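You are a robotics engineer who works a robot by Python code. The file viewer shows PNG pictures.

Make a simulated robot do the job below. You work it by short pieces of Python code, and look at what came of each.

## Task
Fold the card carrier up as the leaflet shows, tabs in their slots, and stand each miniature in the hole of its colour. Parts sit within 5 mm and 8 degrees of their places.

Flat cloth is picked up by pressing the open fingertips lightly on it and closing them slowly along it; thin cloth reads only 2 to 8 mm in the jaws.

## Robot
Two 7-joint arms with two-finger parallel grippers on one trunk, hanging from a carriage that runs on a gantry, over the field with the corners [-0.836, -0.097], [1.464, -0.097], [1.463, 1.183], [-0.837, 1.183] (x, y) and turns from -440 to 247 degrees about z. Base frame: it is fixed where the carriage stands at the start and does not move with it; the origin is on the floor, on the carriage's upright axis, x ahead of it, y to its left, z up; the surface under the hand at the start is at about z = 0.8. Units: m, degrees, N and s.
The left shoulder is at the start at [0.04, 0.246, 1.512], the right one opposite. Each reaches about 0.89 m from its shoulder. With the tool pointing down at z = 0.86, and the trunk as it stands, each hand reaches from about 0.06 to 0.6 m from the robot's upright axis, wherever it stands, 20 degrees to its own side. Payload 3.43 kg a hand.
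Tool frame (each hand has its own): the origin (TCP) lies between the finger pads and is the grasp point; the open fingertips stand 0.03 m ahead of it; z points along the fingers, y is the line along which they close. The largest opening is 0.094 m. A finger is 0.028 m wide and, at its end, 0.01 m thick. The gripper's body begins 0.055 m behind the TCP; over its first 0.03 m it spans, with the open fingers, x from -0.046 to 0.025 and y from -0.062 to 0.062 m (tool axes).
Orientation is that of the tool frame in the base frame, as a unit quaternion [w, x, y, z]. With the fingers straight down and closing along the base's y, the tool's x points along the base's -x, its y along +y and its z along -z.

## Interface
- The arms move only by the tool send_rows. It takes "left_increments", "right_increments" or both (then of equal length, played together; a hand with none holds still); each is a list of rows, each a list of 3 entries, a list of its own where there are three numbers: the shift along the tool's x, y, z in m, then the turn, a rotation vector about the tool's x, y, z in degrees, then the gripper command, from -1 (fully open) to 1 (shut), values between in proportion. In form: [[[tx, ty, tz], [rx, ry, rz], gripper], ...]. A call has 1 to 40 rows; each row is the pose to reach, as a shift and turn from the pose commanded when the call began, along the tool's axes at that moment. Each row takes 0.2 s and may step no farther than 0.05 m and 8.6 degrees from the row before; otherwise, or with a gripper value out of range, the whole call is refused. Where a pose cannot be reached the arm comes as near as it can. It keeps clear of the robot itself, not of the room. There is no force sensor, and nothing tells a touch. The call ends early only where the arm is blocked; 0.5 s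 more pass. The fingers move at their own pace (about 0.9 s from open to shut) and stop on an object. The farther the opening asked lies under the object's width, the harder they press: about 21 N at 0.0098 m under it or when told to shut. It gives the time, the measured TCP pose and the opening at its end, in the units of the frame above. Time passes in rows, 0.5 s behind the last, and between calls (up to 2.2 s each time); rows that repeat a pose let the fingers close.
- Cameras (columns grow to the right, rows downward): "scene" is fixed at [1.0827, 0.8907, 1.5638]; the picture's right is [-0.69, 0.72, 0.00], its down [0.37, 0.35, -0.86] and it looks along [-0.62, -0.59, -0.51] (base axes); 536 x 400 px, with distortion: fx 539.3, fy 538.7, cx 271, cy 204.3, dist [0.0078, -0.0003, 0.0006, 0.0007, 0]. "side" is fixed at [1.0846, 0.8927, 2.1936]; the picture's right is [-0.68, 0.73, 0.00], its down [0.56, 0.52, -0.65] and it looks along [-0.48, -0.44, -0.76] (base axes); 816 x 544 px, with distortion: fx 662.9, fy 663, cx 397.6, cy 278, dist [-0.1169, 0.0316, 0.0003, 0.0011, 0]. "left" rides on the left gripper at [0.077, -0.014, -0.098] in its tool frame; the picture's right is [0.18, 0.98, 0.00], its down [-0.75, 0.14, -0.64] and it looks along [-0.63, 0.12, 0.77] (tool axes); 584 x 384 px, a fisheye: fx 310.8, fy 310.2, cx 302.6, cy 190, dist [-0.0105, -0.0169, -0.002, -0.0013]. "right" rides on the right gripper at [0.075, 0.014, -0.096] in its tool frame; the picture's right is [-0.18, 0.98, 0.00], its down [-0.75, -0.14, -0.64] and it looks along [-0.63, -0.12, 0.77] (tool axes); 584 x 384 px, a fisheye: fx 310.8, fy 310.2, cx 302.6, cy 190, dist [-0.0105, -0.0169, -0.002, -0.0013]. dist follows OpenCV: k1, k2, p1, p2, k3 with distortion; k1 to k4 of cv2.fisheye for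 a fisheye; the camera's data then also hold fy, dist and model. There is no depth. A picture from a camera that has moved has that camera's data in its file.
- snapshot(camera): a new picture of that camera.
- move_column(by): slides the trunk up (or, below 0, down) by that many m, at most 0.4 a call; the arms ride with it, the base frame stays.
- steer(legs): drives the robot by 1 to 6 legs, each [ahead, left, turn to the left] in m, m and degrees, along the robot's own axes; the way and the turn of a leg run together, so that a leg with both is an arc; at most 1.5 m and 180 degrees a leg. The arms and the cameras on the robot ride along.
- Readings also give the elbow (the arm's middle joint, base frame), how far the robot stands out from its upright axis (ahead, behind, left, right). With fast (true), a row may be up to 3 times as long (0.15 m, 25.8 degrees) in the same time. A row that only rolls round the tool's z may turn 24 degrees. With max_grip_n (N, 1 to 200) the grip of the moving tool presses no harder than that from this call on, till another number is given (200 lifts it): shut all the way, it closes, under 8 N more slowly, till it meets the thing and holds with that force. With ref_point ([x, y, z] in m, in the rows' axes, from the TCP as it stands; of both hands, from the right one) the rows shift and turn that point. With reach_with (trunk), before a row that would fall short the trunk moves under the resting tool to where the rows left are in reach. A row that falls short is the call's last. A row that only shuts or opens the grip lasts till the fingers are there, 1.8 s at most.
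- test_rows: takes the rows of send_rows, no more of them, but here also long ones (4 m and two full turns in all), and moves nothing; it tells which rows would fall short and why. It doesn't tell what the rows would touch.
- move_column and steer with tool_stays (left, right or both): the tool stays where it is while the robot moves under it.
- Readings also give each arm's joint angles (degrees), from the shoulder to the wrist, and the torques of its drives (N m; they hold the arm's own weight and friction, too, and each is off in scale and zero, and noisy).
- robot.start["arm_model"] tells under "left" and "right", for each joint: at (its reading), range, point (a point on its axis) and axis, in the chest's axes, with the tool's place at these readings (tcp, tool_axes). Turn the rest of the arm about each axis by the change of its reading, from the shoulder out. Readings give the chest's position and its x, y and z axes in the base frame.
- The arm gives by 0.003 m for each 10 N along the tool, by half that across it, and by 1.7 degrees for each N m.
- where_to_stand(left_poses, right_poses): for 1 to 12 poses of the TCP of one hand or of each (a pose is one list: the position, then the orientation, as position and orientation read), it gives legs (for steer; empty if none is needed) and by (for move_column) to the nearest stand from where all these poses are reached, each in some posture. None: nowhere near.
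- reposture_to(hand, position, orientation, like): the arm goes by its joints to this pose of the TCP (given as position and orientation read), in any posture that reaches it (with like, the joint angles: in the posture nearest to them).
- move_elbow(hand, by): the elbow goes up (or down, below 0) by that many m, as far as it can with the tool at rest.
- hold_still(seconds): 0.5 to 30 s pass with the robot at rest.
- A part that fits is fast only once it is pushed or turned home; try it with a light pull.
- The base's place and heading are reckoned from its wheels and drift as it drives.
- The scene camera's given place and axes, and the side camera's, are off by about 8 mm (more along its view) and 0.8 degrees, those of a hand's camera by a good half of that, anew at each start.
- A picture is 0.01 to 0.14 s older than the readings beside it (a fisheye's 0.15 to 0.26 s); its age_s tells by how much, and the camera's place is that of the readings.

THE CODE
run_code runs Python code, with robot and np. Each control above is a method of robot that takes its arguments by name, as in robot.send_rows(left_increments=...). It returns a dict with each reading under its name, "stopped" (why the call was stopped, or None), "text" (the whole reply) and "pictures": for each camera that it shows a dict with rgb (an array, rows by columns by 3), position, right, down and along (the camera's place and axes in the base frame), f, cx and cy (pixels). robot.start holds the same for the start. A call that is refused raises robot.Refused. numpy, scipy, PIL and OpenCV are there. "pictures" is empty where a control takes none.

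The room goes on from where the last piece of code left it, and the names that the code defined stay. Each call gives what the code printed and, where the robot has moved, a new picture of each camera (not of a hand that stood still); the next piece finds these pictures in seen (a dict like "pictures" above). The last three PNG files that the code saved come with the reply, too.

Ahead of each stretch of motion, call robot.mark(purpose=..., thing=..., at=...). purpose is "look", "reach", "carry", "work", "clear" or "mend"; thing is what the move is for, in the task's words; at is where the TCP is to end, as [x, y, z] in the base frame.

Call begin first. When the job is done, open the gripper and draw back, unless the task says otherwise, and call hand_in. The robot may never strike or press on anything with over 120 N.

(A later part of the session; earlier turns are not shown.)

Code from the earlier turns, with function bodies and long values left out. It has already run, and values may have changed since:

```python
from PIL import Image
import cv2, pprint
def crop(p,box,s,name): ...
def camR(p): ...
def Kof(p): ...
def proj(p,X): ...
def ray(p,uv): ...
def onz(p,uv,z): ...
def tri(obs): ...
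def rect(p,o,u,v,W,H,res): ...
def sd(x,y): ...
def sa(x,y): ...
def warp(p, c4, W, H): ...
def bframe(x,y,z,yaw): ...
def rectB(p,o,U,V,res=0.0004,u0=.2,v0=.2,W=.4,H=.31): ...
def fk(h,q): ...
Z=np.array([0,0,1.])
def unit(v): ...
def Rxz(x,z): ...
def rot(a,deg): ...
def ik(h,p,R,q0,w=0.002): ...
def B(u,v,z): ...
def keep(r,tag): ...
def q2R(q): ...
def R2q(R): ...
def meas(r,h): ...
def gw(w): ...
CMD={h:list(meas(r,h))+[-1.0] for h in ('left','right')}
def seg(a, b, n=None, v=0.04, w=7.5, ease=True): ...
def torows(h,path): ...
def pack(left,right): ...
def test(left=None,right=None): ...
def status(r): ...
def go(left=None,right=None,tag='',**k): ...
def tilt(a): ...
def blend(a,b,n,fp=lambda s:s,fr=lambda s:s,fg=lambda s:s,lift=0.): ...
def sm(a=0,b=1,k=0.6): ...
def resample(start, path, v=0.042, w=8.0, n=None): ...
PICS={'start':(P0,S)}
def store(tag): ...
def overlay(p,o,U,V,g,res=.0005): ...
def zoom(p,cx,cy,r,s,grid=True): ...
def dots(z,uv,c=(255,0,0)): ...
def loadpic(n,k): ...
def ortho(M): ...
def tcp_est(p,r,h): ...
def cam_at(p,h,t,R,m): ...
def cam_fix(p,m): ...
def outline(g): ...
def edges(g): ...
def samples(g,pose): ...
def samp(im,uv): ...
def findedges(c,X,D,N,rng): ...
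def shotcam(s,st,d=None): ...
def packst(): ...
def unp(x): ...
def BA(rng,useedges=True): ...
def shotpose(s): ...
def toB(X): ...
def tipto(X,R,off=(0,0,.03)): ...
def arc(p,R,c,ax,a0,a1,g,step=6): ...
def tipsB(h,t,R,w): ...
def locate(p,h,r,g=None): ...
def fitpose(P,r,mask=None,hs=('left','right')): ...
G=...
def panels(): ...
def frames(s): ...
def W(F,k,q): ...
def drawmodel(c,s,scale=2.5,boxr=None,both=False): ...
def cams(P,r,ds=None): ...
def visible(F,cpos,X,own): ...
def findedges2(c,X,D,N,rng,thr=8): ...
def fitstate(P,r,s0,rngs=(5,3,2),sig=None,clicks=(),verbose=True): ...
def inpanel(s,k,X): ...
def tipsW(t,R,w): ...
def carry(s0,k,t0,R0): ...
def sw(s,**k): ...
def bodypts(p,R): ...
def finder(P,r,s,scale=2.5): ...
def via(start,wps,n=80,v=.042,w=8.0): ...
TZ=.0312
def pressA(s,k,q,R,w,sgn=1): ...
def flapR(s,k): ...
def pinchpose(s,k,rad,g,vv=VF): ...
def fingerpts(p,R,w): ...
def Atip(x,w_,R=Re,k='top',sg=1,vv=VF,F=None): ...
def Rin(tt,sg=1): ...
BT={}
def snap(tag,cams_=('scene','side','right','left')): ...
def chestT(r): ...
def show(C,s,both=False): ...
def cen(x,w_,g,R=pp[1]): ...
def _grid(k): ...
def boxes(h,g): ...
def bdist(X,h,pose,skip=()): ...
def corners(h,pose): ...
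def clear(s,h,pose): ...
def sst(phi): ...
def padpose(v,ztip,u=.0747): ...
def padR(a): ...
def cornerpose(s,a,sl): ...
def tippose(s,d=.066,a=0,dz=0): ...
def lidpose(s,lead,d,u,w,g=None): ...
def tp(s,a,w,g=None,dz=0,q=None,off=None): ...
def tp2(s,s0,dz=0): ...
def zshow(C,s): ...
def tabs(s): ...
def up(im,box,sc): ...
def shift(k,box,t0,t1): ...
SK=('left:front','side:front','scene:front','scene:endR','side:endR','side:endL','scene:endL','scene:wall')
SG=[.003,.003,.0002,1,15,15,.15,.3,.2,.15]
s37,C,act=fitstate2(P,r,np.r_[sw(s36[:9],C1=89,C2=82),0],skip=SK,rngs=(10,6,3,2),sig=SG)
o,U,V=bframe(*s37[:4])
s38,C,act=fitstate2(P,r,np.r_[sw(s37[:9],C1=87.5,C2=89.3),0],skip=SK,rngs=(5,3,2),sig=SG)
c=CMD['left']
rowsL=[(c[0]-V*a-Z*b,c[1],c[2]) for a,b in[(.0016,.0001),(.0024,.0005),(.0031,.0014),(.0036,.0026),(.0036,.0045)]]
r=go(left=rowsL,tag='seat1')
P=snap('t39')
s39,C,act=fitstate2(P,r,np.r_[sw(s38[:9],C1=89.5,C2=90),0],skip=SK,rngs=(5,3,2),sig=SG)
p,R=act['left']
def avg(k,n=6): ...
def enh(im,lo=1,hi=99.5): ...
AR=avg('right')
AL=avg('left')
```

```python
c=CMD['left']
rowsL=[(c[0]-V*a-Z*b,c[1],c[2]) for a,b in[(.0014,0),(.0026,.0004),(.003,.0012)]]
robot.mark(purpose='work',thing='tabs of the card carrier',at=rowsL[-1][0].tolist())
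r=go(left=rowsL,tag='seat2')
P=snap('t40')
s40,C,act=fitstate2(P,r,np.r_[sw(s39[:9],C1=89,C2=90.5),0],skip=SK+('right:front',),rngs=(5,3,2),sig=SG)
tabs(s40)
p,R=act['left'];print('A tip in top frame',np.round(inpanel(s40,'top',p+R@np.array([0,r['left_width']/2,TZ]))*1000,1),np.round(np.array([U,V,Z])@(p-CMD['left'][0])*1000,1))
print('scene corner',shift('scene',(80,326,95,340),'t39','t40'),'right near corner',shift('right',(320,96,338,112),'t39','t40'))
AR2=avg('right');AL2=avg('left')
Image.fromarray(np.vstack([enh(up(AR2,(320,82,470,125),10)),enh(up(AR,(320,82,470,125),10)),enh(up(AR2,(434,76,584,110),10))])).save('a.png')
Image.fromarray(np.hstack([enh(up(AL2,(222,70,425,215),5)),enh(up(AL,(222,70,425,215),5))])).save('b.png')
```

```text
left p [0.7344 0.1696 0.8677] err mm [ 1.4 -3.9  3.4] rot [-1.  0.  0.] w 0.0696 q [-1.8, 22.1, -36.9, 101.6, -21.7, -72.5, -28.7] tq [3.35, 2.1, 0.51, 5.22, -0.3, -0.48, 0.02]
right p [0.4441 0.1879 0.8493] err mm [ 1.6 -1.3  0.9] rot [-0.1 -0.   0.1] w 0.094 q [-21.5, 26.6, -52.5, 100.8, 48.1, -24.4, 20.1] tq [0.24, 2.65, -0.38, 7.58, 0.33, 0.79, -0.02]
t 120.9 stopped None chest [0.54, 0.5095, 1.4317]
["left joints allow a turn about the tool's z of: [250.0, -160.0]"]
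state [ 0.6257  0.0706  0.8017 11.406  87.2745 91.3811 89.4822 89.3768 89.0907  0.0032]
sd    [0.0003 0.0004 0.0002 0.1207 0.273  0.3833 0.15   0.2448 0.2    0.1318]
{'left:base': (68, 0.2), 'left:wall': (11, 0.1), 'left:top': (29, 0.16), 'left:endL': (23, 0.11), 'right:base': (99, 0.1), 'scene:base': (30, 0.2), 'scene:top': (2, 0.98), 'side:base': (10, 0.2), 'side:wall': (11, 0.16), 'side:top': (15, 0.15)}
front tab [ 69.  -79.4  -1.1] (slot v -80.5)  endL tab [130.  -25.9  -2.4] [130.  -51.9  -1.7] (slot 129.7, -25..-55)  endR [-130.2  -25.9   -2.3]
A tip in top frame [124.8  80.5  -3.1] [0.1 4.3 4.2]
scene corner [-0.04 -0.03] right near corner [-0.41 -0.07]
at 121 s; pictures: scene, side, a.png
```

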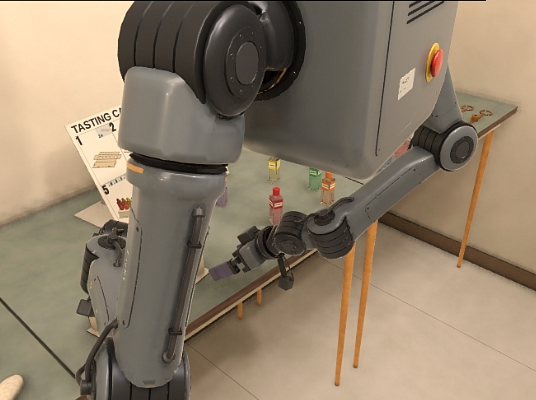

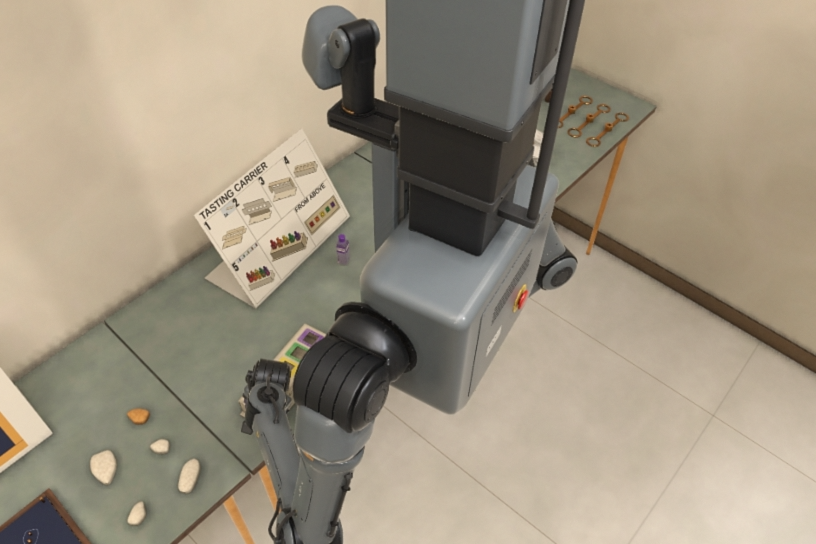

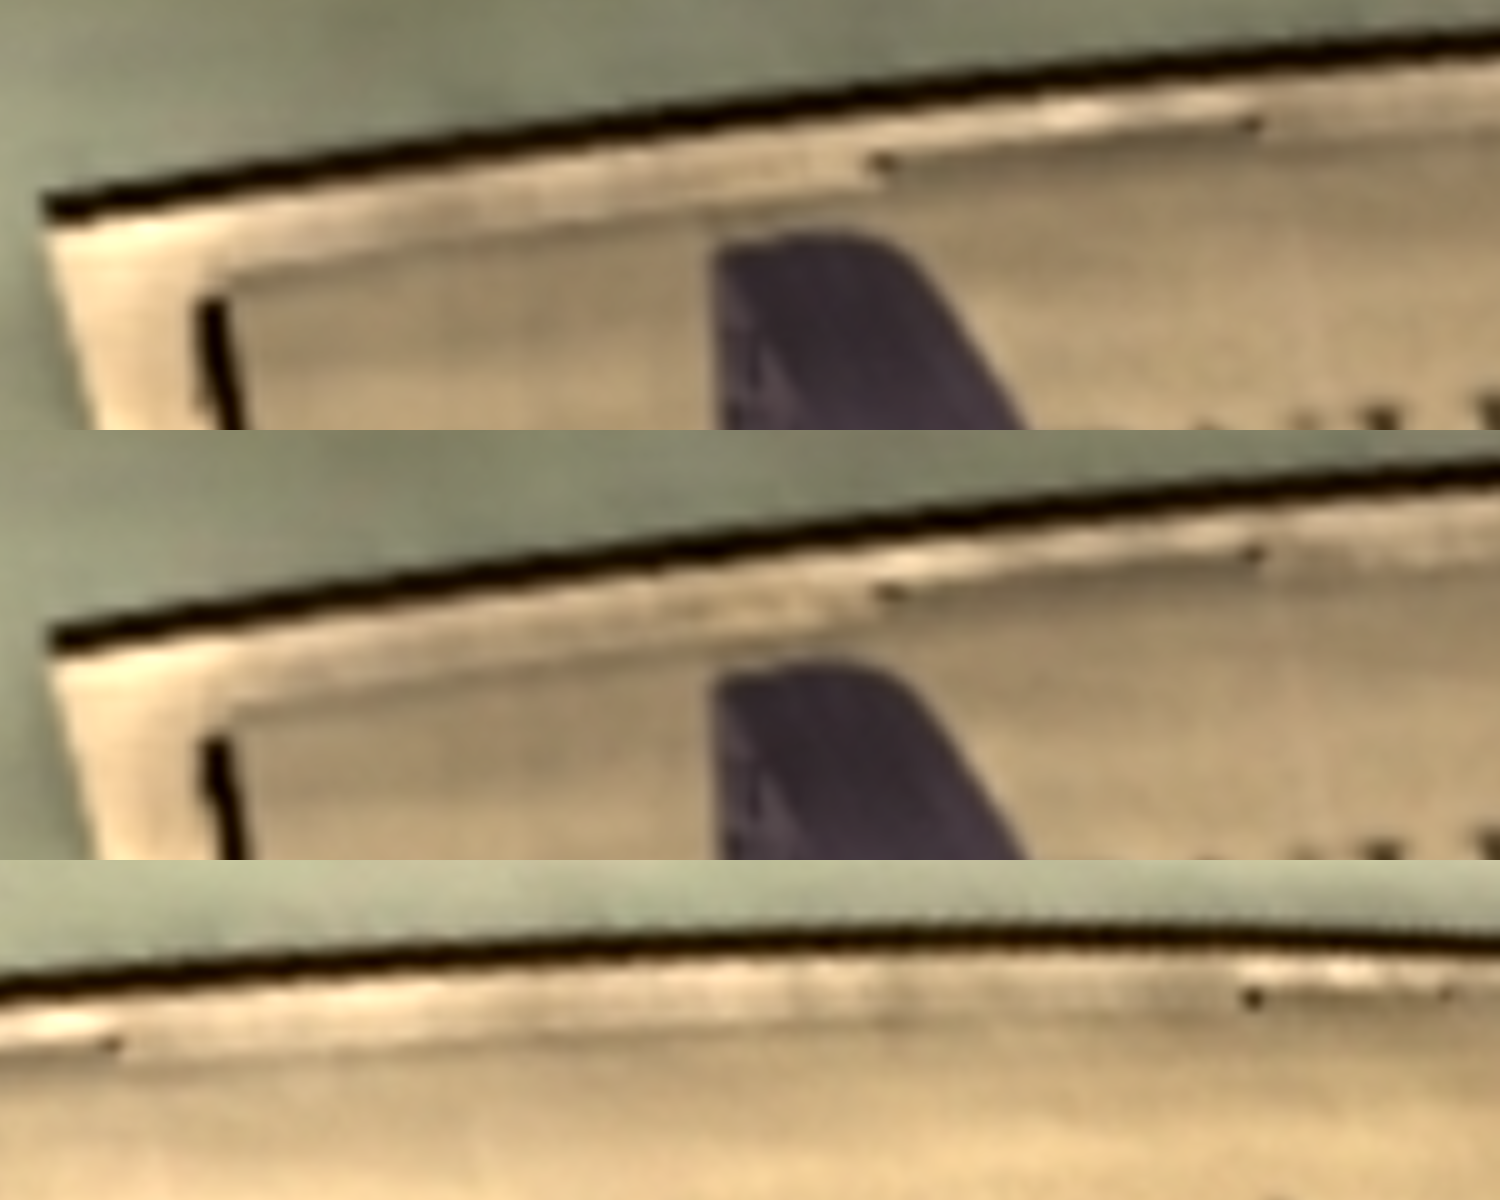

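```python
c=CMD['left']
rowsL=[(c[0]+V*a+Z*b,c[1],c[2]) for a,b in[(.003,.002),(.004,.005),(.004,.008)]]
robot.mark(purpose='work',thing='tabs of the card carrier',at=rowsL[-1][0].tolist())
r=go(left=rowsL,tag='ease')
P=snap('t41')
s41,C,act=fitstate2(P,r,np.r_[sw(s40[:9],C1=87.3,C2=90),0],skip=SK+('right:front',),rngs=(8,5,3,2),sig=SG)
tabs(s41);zshow(C,s41)
p,R=act['left'];print('A tip in top frame',np.round(inpanel(s41,'top',p+R@np.array([0,r['left_width']/2,TZ]))*1000,1),np.round(np.array([U,V,Z])@(p-CMD['left'][0])*1000,1))
AR3=avg('right')
Image.fromarray(np.vstack([enh(up(AR3,(320,82,470,125),10)),enh(up(AR2,(320,82,470,125),10)),enh(up(AR3,(434,76,584,110),10))])).save('c.png')
```

```text
left p [0.7332 0.169  0.8725] err mm [-0.6 -0.6  0.2] rot [-0.2  0.1 -0.1] w 0.0684 q [-2.3, 20.6, -34.6, 101.7, -23.8, -73.9, -29.2] tq [7.08, 0.1, 3.0, 8.25, 0.21, 0.04, -0.06]
right p [0.4443 0.19   0.8509] err mm [1.8 0.8 2.5] rot [-0.1 -0.   0.1] w 0.094 q [-21.5, 26.6, -52.5, 100.8, 48.2, -24.4, 20.1] tq [0.41, 2.48, -0.09, 7.29, 0.34, 0.76, -0.06]
t 121.8 stopped None chest [0.5398, 0.5102, 1.4316]
["left joints allow a turn about the tool's z of: [250.0, -170.0]"]
state [ 0.6256  0.0705  0.8019 11.5562 87.1    91.029  89.4822 89.2461 89.0907  0.0251]
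sd    [0.0003 0.0004 0.0002 0.124  0.2908 0.4092 0.15   0.2629 0.2    0.1313]
{'left:base': (69, 0.16), 'left:wall': (11, 0.07), 'left:top': (28, 0.27), 'left:endL': (21, 0.23), 'right:base': (99, 0.1), 'scene:base': (29, 0.21), 'scene:top': (1, 1.96), 'side:base': (10, 0.15), 'side:wall': (11, 0.17), 'side:top': (15, 0.13)}
front tab [ 69.  -79.6  -0.4] (slot v -80.5)  endL tab [130.1 -26.2  -2.1] [130.1 -52.2  -1.2] (slot 129.7, -25..-55)  endR [-130.2  -26.2   -2.1]
A tip in top frame [125.1  81.1  -4. ] [ 0.2  0.6 -1.6]
at 122 s; pictures: scene, left, side, a.png, b.png, c.png
```

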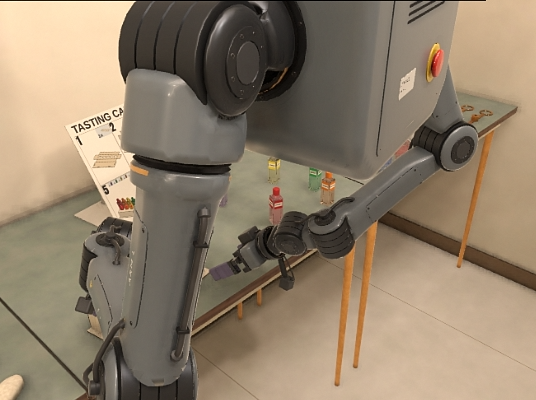

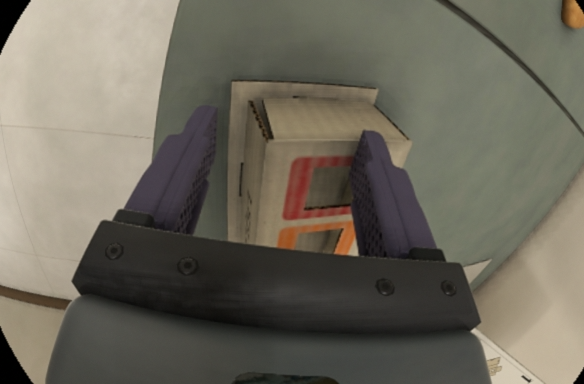

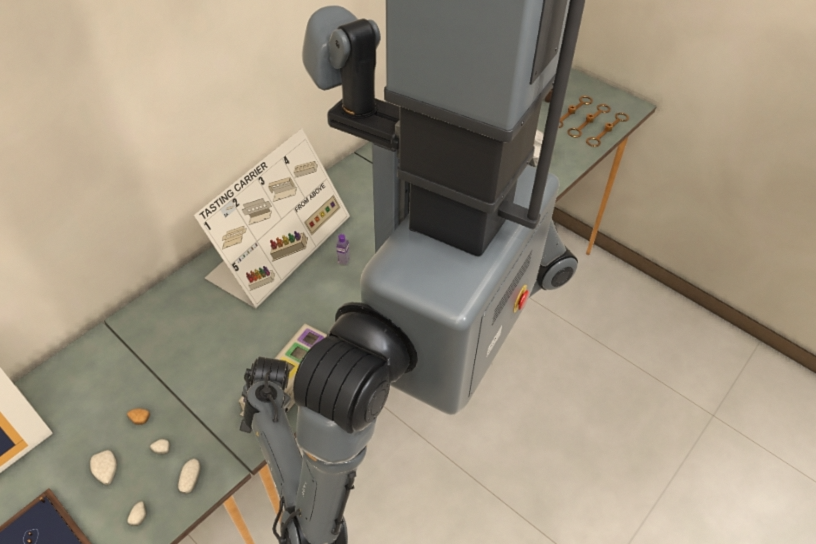

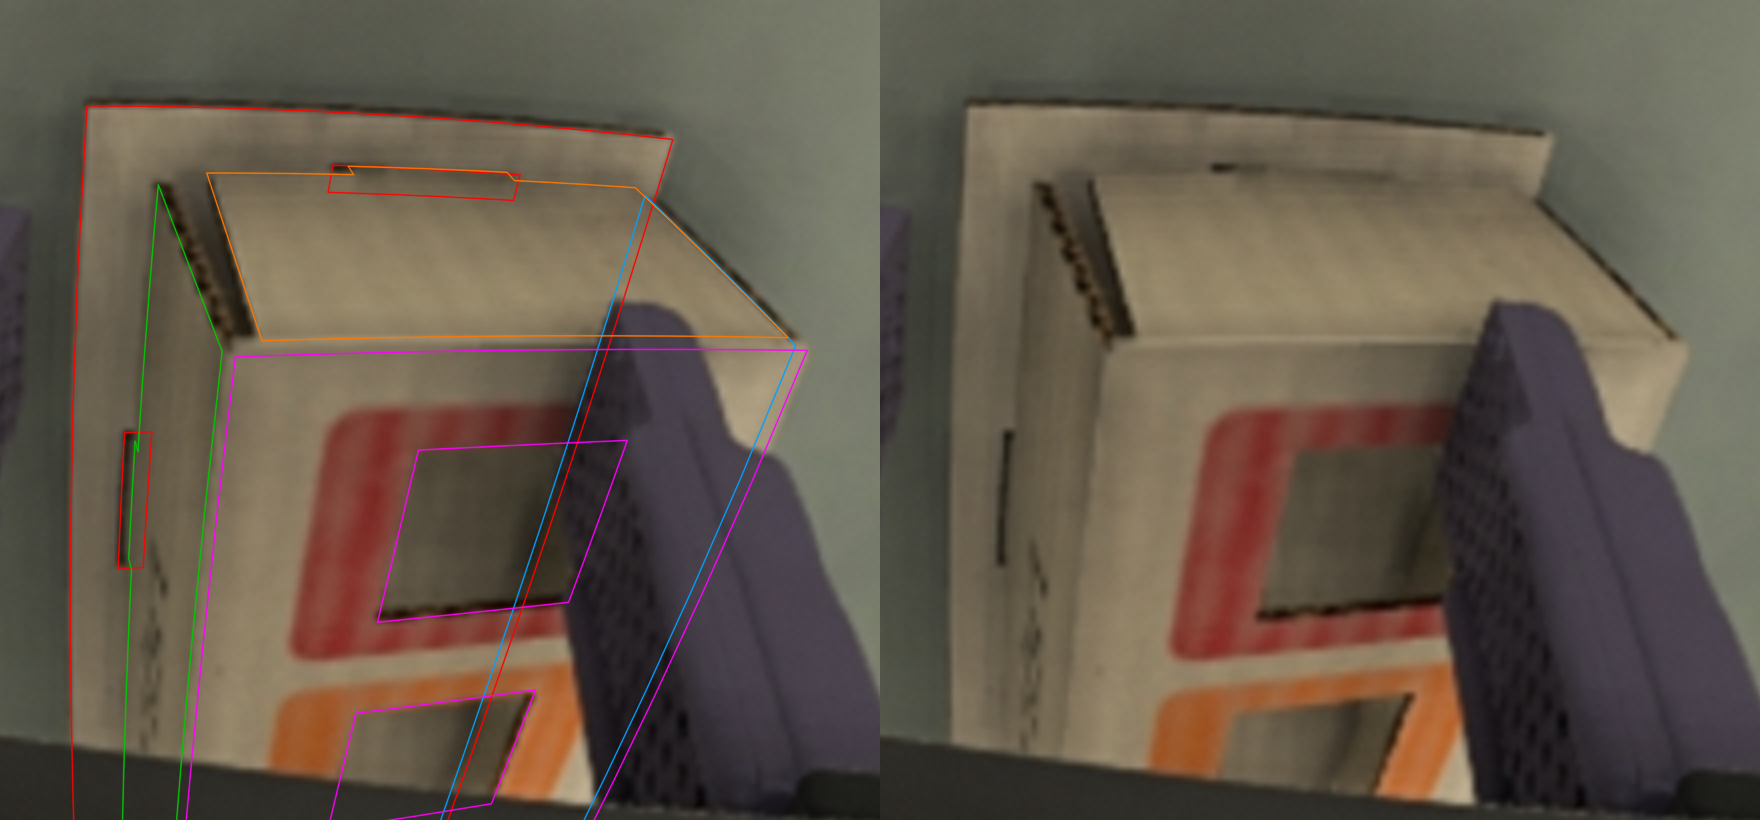

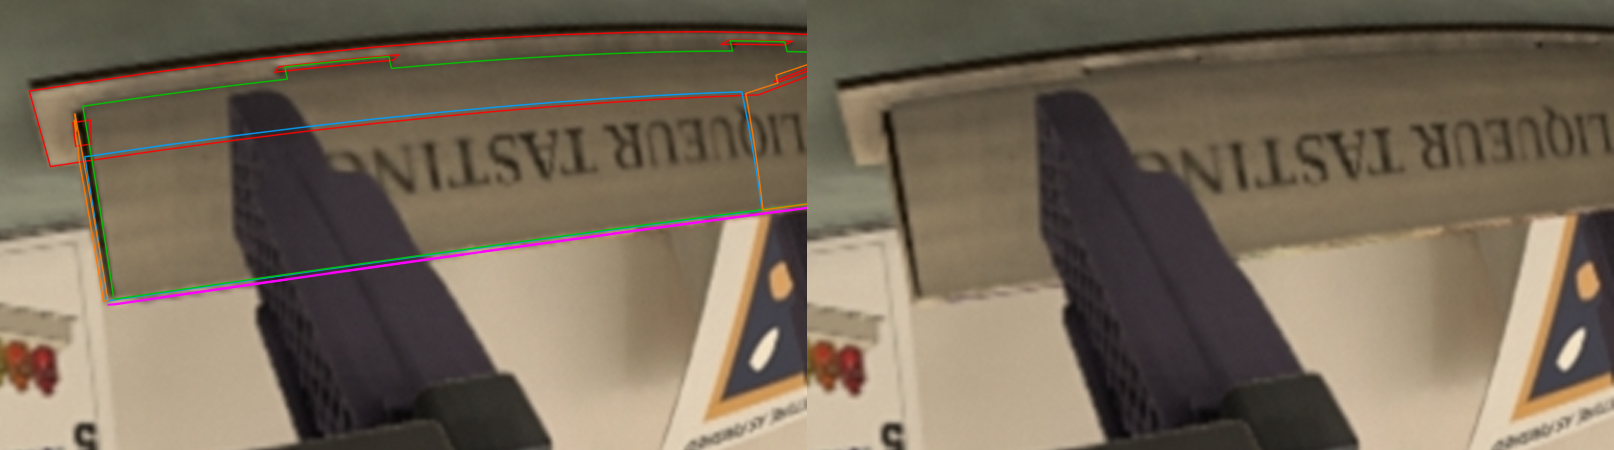

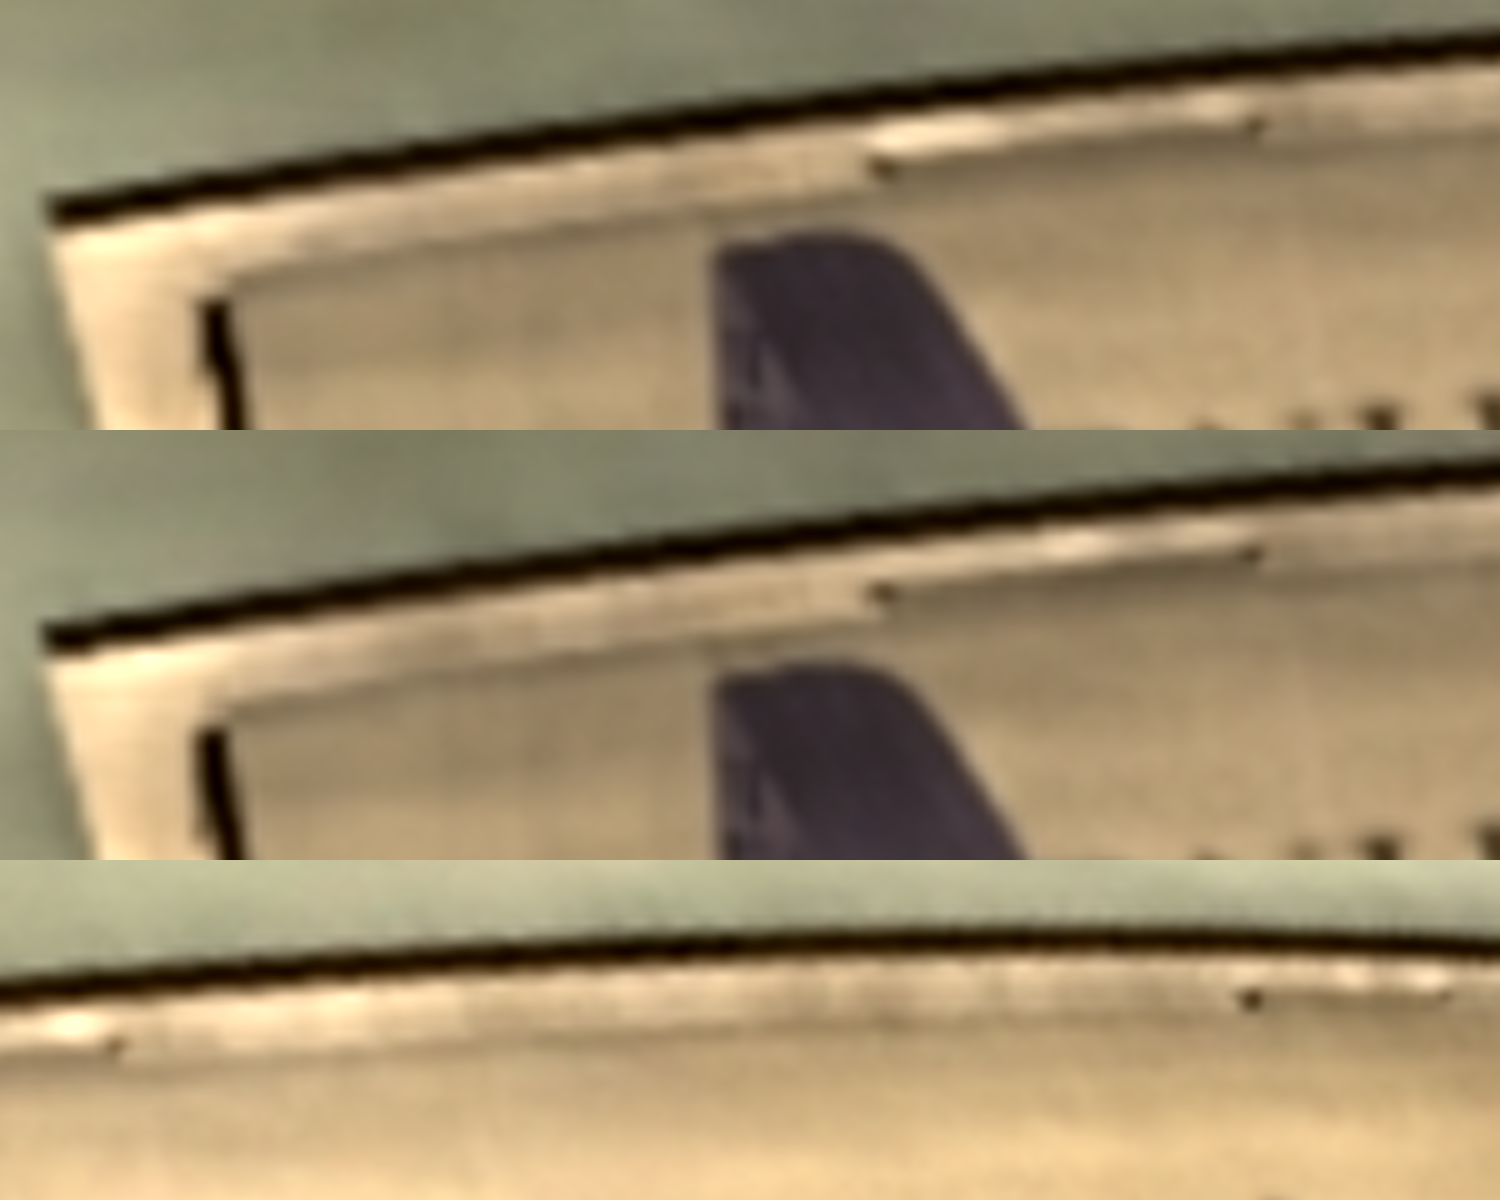

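```python
o,U,V=bframe(*s41[:4])
c=CMD['left'];p,R=act['left']
tip=p+R@np.array([0,r['left_width']/2,TZ]);print(np.round(toB(tip)*1000,1))
tgt=W(frames(s41),'top',[.069,G['Hw']+.075,-.003])[0]
dd=tgt-tip;dh=dd-Z*dd[2];print(np.round(np.array([U,V,Z])@dd*1000,1))
rowsL=[(c[0]+dh*f+Z*z,c[1],c[2]) for f,z in[(.12,.005),(.55,.008),(.92,.006),(1,.001),(1,dd[2]-.004),(1,dd[2]-.0065)]]
t=test(left=rowsL)
robot.mark(purpose='work',thing='tabs of the card carrier',at=rowsL[-1][0].tolist())
r=go(left=rowsL,tag='seat3')
P=snap('t42')
s42,C,act=fitstate2(P,r,np.r_[sw(s41[:9],C1=88,C2=91),0],skip=SK+('right:front',),rngs=(8,5,3,2),sig=SG)
tabs(s42);show(C,s42)
p,R=act['left'];print('A tip in top frame',np.round(inpanel(s42,'top',p+R@np.array([0,r['left_width']/2,TZ]))*1000,1),np.round(np.array([U,V,Z])@(p-CMD['left'][0])*1000,1))
AR4=avg('right')
Image.fromarray(np.vstack([enh(up(AR4,(320,82,470,125),10)),enh(up(AR3,(320,82,470,125),10)),enh(up(AR4,(434,76,584,110),10))])).save('b.png')
```

```text
[125.1 -33.7  47.6]
[-56.1 -38.9   0.3]
every row is in reach
left p [0.6713 0.1958 0.8686] err mm [ 0.3 -0.7  2.5] rot [-0.6  0.   0. ] w 0.0685 q [2.4, 22.5, -51.6, 102.5, -13.9, -76.0, -22.9] tq [5.6, 0.31, 2.0, 6.36, 0.15, 0.11, 0.01]
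right p [0.4452 0.1896 0.8497] err mm [2.7 0.4 1.3] rot [-0.1 -0.   0.1] w 0.094 q [-21.5, 26.6, -52.5, 100.7, 48.1, -24.3, 20.1] tq [0.85, 2.44, -0.27, 7.41, 0.23, 0.8, -0.02]
t 123.3 stopped None chest [0.5401, 0.51, 1.4319]
["left joints allow a turn about the tool's z of: [270.0, -180.0]"]
state [ 0.6258  0.0702  0.8019 11.4728 87.5112 91.7702 89.4822 89.4147 89.0907  0.0036]
sd    [0.0002 0.0003 0.0002 0.1043 0.3724 0.7412 0.15   0.2075 0.2    0.1324]
{'left:base': (79, 0.15), 'left:wall': (3, 1.67), 'left:top': (46, 0.09), 'left:endL': (26, 0.2), 'right:base': (99, 0.1), 'scene:base': (44, 0.19), 'scene:top': (11, 0.3), 'side:base': (46, 0.13), 'side:wall': (12, 0.32), 'side:top': (49, 0.14)}
front tab [ 69. -79.  -2.] (slot v -80.5)  endL tab [129.9 -25.6  -2.6] [129.9 -51.6  -2.3] (slot 129.7, -25..-55)  endR [-130.2  -25.6   -2.6]
A tip in top frame [ 69.  118.8  -3.2] [0.4 1.7 3.2]
at 123 s; pictures: scene, left, side, a.png, b.png
```

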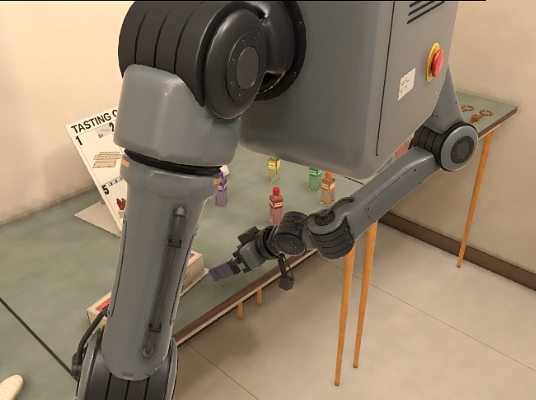

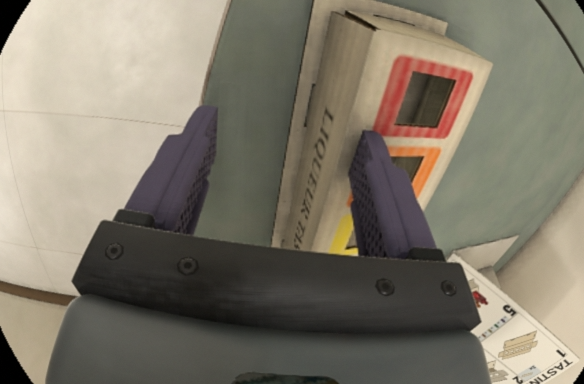

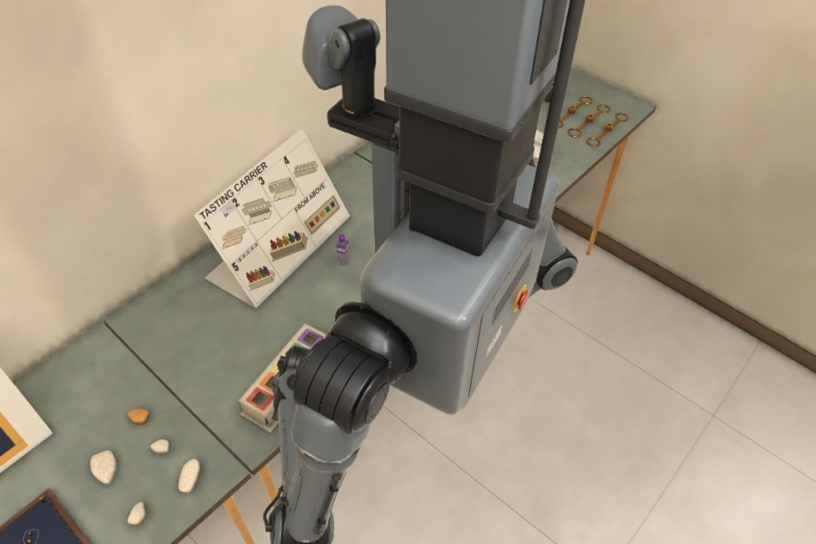

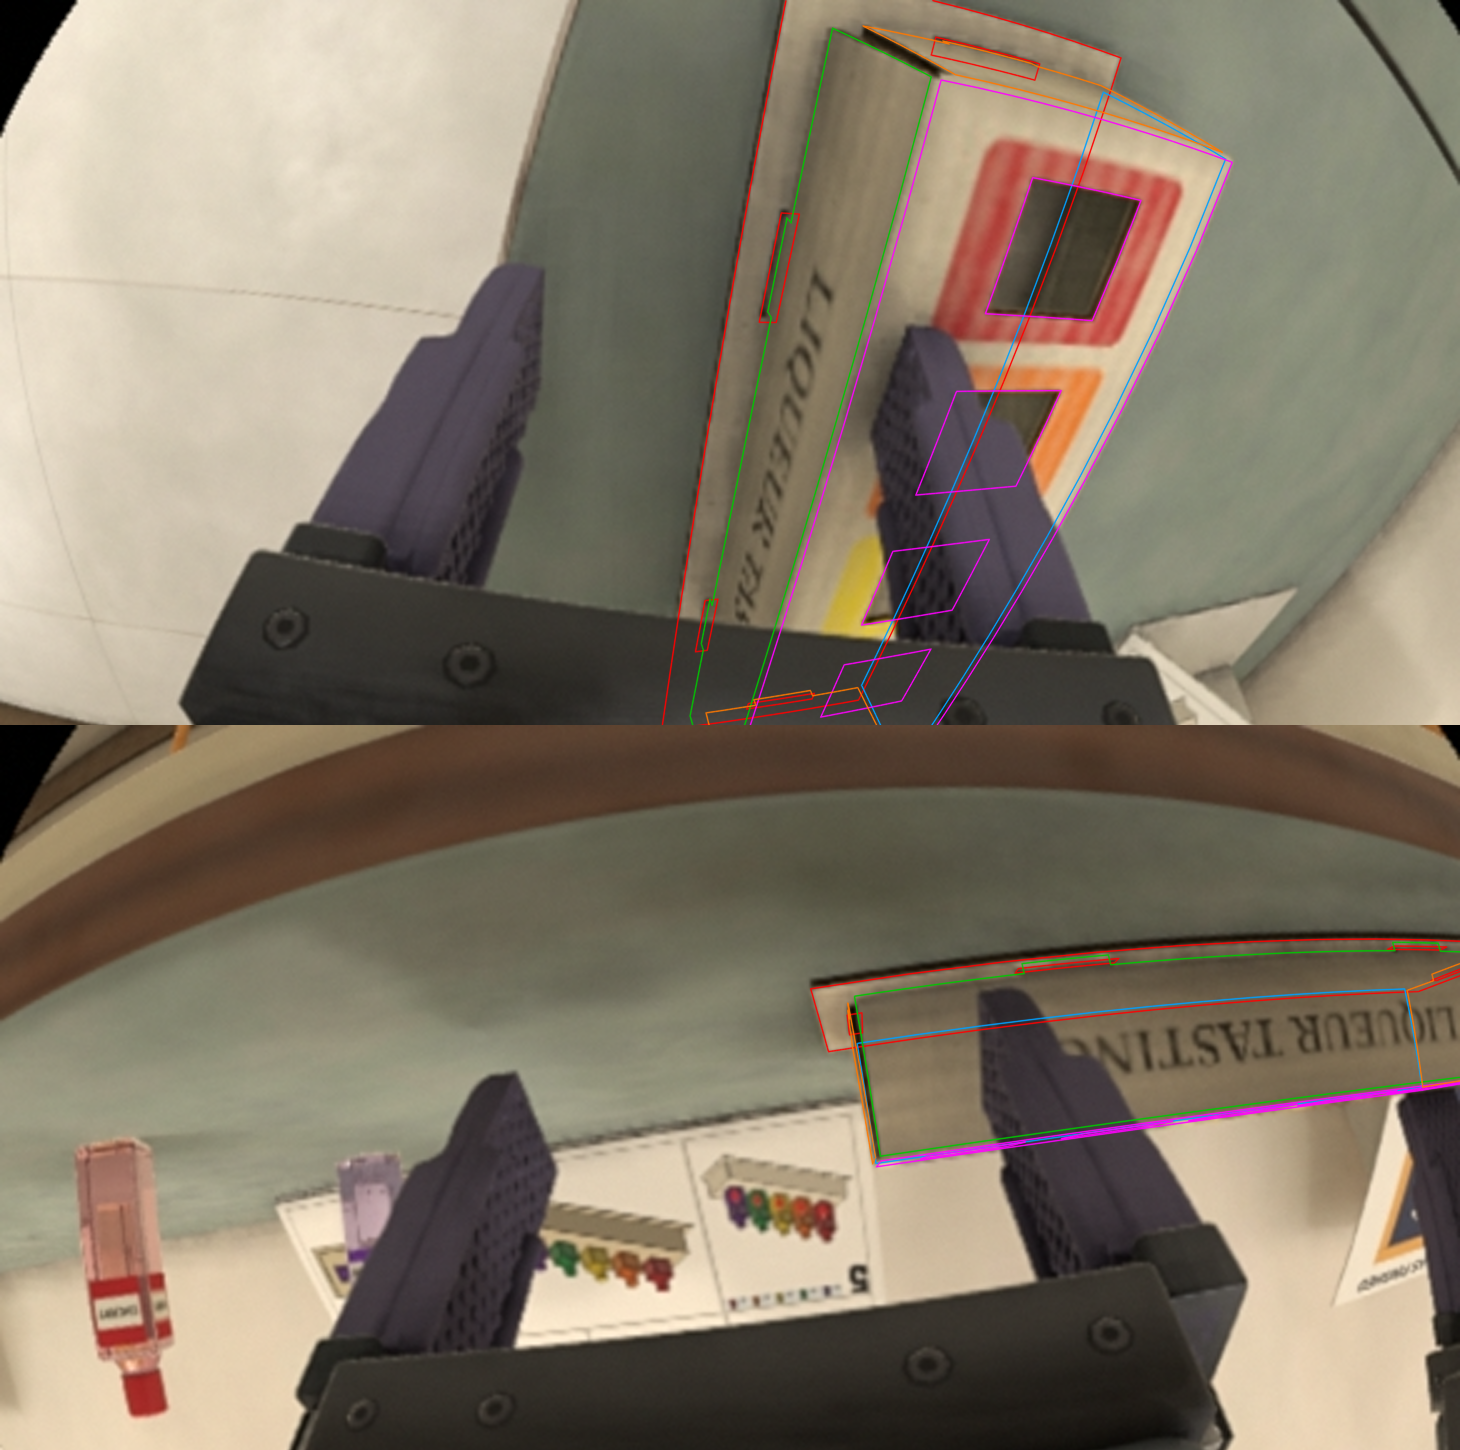

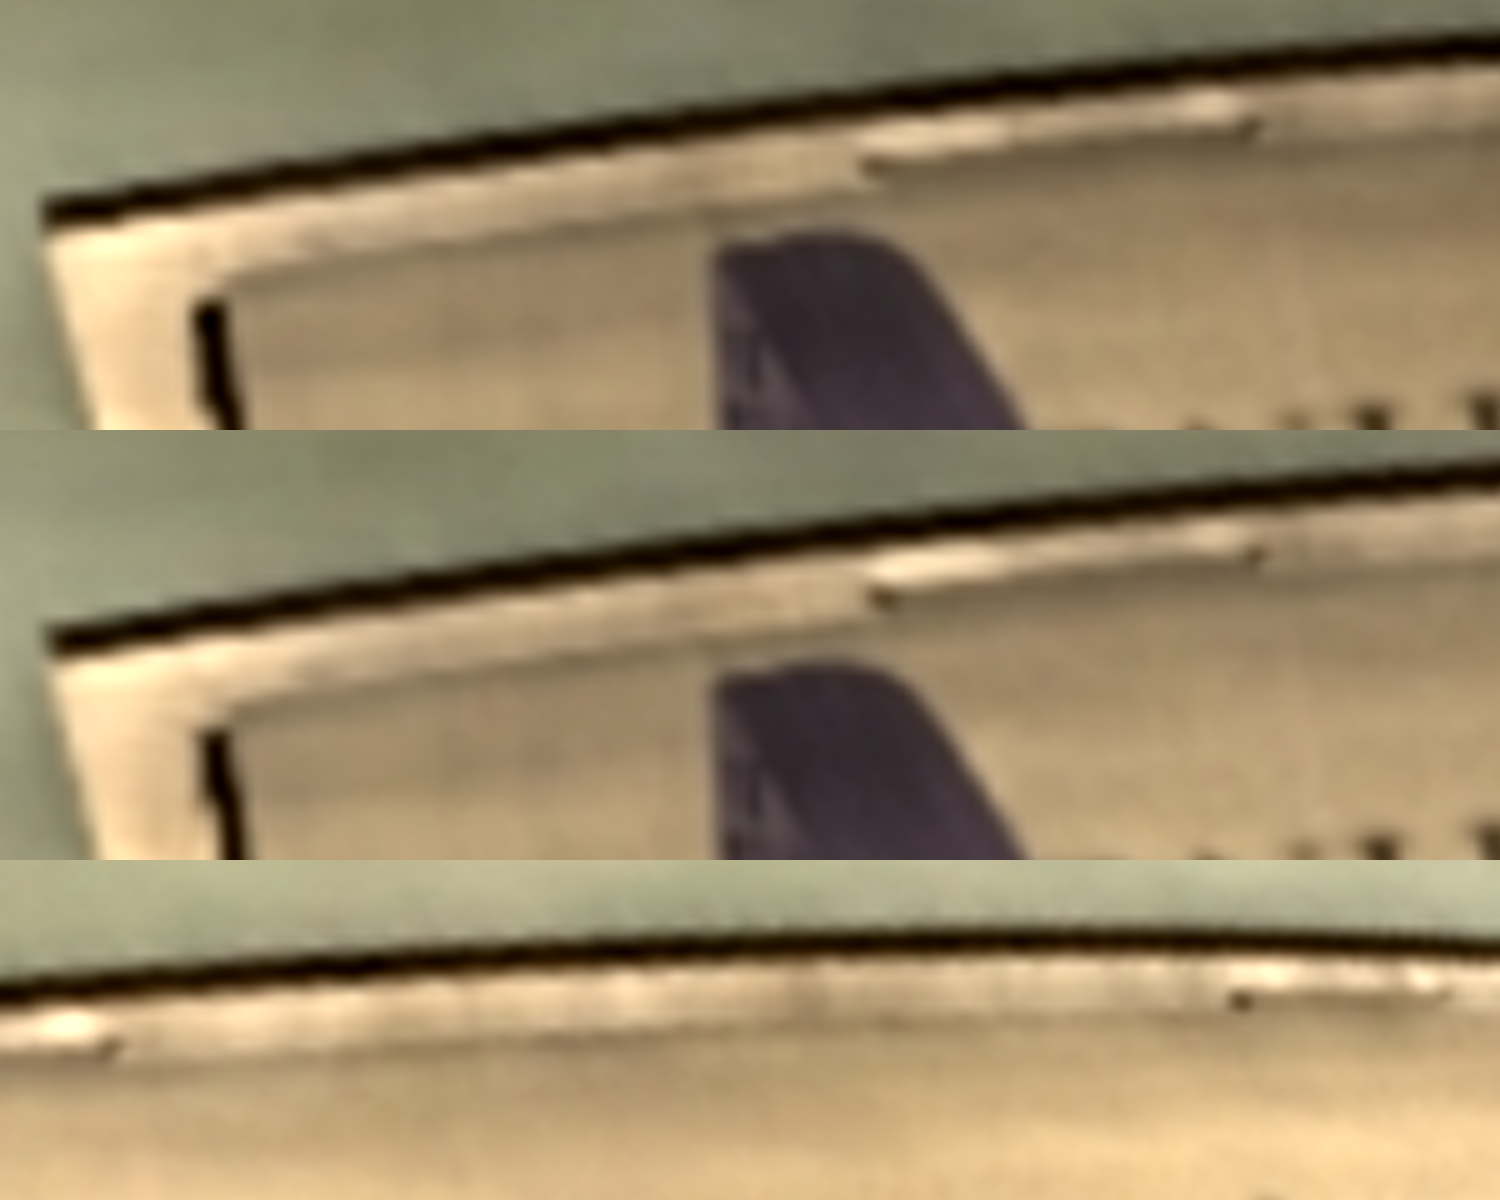

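```python
c=C['right']
for t0,t1 in(('t37','t38'),('t38','t39'),('t39','t40'),('t40','t41'),('t41','t42'),('t38','t42')):
    print(t0,t1,'text',shift('right',(455,112,540,146),t0,t1),'base edge',shift('right',(440,80,560,90),t0,t1))
X=B(-.02,-.081,.022);print('px per mm down',proj(c,X-Z*.001)-proj(c,X),'per mm forward',proj(c,X-V*.001)-proj(c,X))
# profiles through the right front tab, in mm of height on the plane of the flap's outer face
for t in('t37','t38','t42'):
    im=PICS[t][0]['right']['rgb'].astype(np.float32).mean(2);zs=np.arange(-.004,.0105,.0007)
    for nm,us in(('tab',np.linspace(-.076,-.060,24)),('flap',np.linspace(-.045,-.01,40))):
        pr=[]
        for z in zs:
            uv=proj(c,W(frames(s42),'base',[[u,-.0805,z] for u in us])).astype(np.float32);pr.append(cv2.remap(im,uv[:,:1],uv[:,1:],cv2.INTER_CUBIC).mean())
        print(t,nm,' '.join('%.1f:%d'%(z*1000,p) for z,p in zip(zs,pr)))
```

```text
t37 t38 text [-1.05 -5.32] base edge [-0.35 -0.13]
t38 t39 text [-0.63 -4.54] base edge [-0.72 -0.25]
t39 t40 text [ 0.03 -0.56] base edge [ 0.23 -0.18]
t40 t41 text [-0.23 -0.12] base edge [0.51 0.33]
t41 t42 text [-0.79 -0.11] base edge [0.07 0.06]
t38 t42 text [-1.57 -5.26] base edge [-0.05  0.02]
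px per mm down [[-0.2867 -1.3571]] per mm forward [[ 0.5823 -0.2698]]
t37 tab -4.0:17 -3.3:44 -2.6:89 -1.9:120 -1.2:119 -0.5:92 0.2:53 0.9:62 1.6:85 2.3:87 3.0:82 3.7:80 4.4:82 5.1:83 5.8:86 6.5:90 7.2:91 7.9:91 8.6:92 9.3:93 10.0:94
t37 flap -4.0:16 -3.3:42 -2.6:85 -1.9:116 -1.2:119 -0.5:111 0.2:101 0.9:95 1.6:89 2.3:84 3.0:81 3.7:80 4.4:80 5.1:81 5.8:82 6.5:83 7.2:83 7.9:83 8.6:86 9.3:93 10.0:98
t38 tab -4.0:20 -3.3:49 -2.6:90 -1.9:113 -1.2:108 -0.5:77 0.2:49 0.9:69 1.6:89 2.3:87 3.0:83 3.7:84 4.4:85 5.1:86 5.8:86 6.5:88 7.2:90 7.9:93 8.6:94 9.3:96 10.0:97
t38 flap -4.0:20 -3.3:48 -2.6:89 -1.9:113 -1.2:112 -0.5:104 0.2:95 0.9:89 1.6:84 2.3:79 3.0:76 3.7:76 4.4:77 5.1:80 5.8:84 6.5:86 7.2:89 7.9:92 8.6:94 9.3:95 10.0:96
t42 tab -4.0:18 -3.3:44 -2.6:82 -1.9:106 -1.2:106 -0.5:91 0.2:71 0.9:66 1.6:69 2.3:73 3.0:78 3.7:83 4.4:86 5.1:87 5.8:87 6.5:87 7.2:88 7.9:89 8.6:90 9.3:91 10.0:93
t42 flap -4.0:19 -3.3:45 -2.6:79 -1.9:99 -1.2:99 -0.5:94 0.2:90 0.9:86 1.6:76 2.3:68 3.0:70 3.7:74 4.4:76 5.1:77 5.8:77 6.5:77 7.2:78 7.9:79 8.6:81 9.3:83 10.0:85
at 123 s; pictures: none, as the robot has not moved
```

```python
print(BT)
views={}
for name,X in BT.items():
    X=np.array(X);cand=[]
    for t,(Pp,rr) in PICS.items():
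        try: Cc=cams(Pp,rr)
        except Exception as e: continue
        for k,c in Cc.items():
            pts=np.array([[X[0],X[1],.8],[X[0],X[1],.897]]);uv=proj(c,pts);h,w_=c['rgb'].shape[:2]
            ang=np.degrees(np.arccos(np.clip(unit(pts.mean(0)-c['position'])@c['along'],-1,1)))
            if ang<62 and (uv>5).all() and (uv[:,0]<w_-5).all() and (uv[:,1]<(h-5 if k in('scene','side') else 262)).all():
                cand.append((np.linalg.norm(c['position']-pts.mean(0))/c['f']*1000,t,k,c))
    cand.sort(key=lambda a:a[0]);keepc=[]
    for q in cand:
        if all(np.linalg.norm(q[3]['position']-z[3]['position'])>.03 for z in keepc): keepc.append(q)
    views[name]=keepc;print(name,[(round(a,2),t,k) for a,t,k,c in keepc])
def bcrop(c,X,size=(170,330)):
    X=np.array([X[0],X[1],.849]);d=unit(X-c['position']);rt=unit(np.cross(d,Z));upv=np.cross(rt,d)
    res=.125/size[1];return rect(c,X-rt*size[0]*res/2+upv*size[1]*res/2,rt,-upv,size[0]*res+1e-9,size[1]*res+1e-9,res)[:size[1],:size[0]]
rows_=[]
for name in BT:
    ims=[]
    for a,t,k,c in views[name][:9]:
        im=bcrop(c,BT[name]).copy();cv2.putText(im,t+' '+k,(2,12),0,.4,(255,255,0),1);ims.append(im)
    while len(ims)<9: ims.append(np.zeros_like(ims[0]))
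    rows_.append(np.hstack(ims))
Image.fromarray(np.vstack(rows_)).save('a.png')
```

```text
{'red': array([0.2174, 0.0981, 0.8972]), 'purple': array([ 0.2554, -0.0696,  0.8965]), 'yellow': array([ 0.0601, -0.0546,  0.897 ]), 'orange': array([0.0511, 0.1349, 0.8972]), 'green': array([0.0154, 0.0618, 0.8972])}
red [(np.float64(0.91), 'lift', 'right'), (np.float64(1.15), 'pre1', 'right'), (np.float64(1.16), 'start', 'left'), (np.float64(2.55), 'start', 'scene'), (np.float64(2.66), 'start', 'side')]
purple [(np.float64(1.25), 'lift', 'right'), (np.float64(1.39), 't40', 'right'), (np.float64(1.43), 'steer2', 'right'), (np.float64(1.76), 'pinchL', 'left'), (np.float64(2.7), 'start', 'scene'), (np.float64(2.75), 'start', 'side')]
yellow [(np.float64(1.6), 'lift', 'right'), (np.float64(1.71), 't40', 'right'), (np.float64(1.77), 'pre1', 'right'), (np.float64(2.89), 'start', 'side'), (np.float64(2.91), 'start', 'scene')]
orange [(np.float64(2.72), 'start', 'scene'), (np.float64(2.77), 'start', 'side')]
green [(np.float64(2.84), 'start', 'scene'), (np.float64(2.84), 'start', 'side')]
at 123 s; pictures: a.png
```

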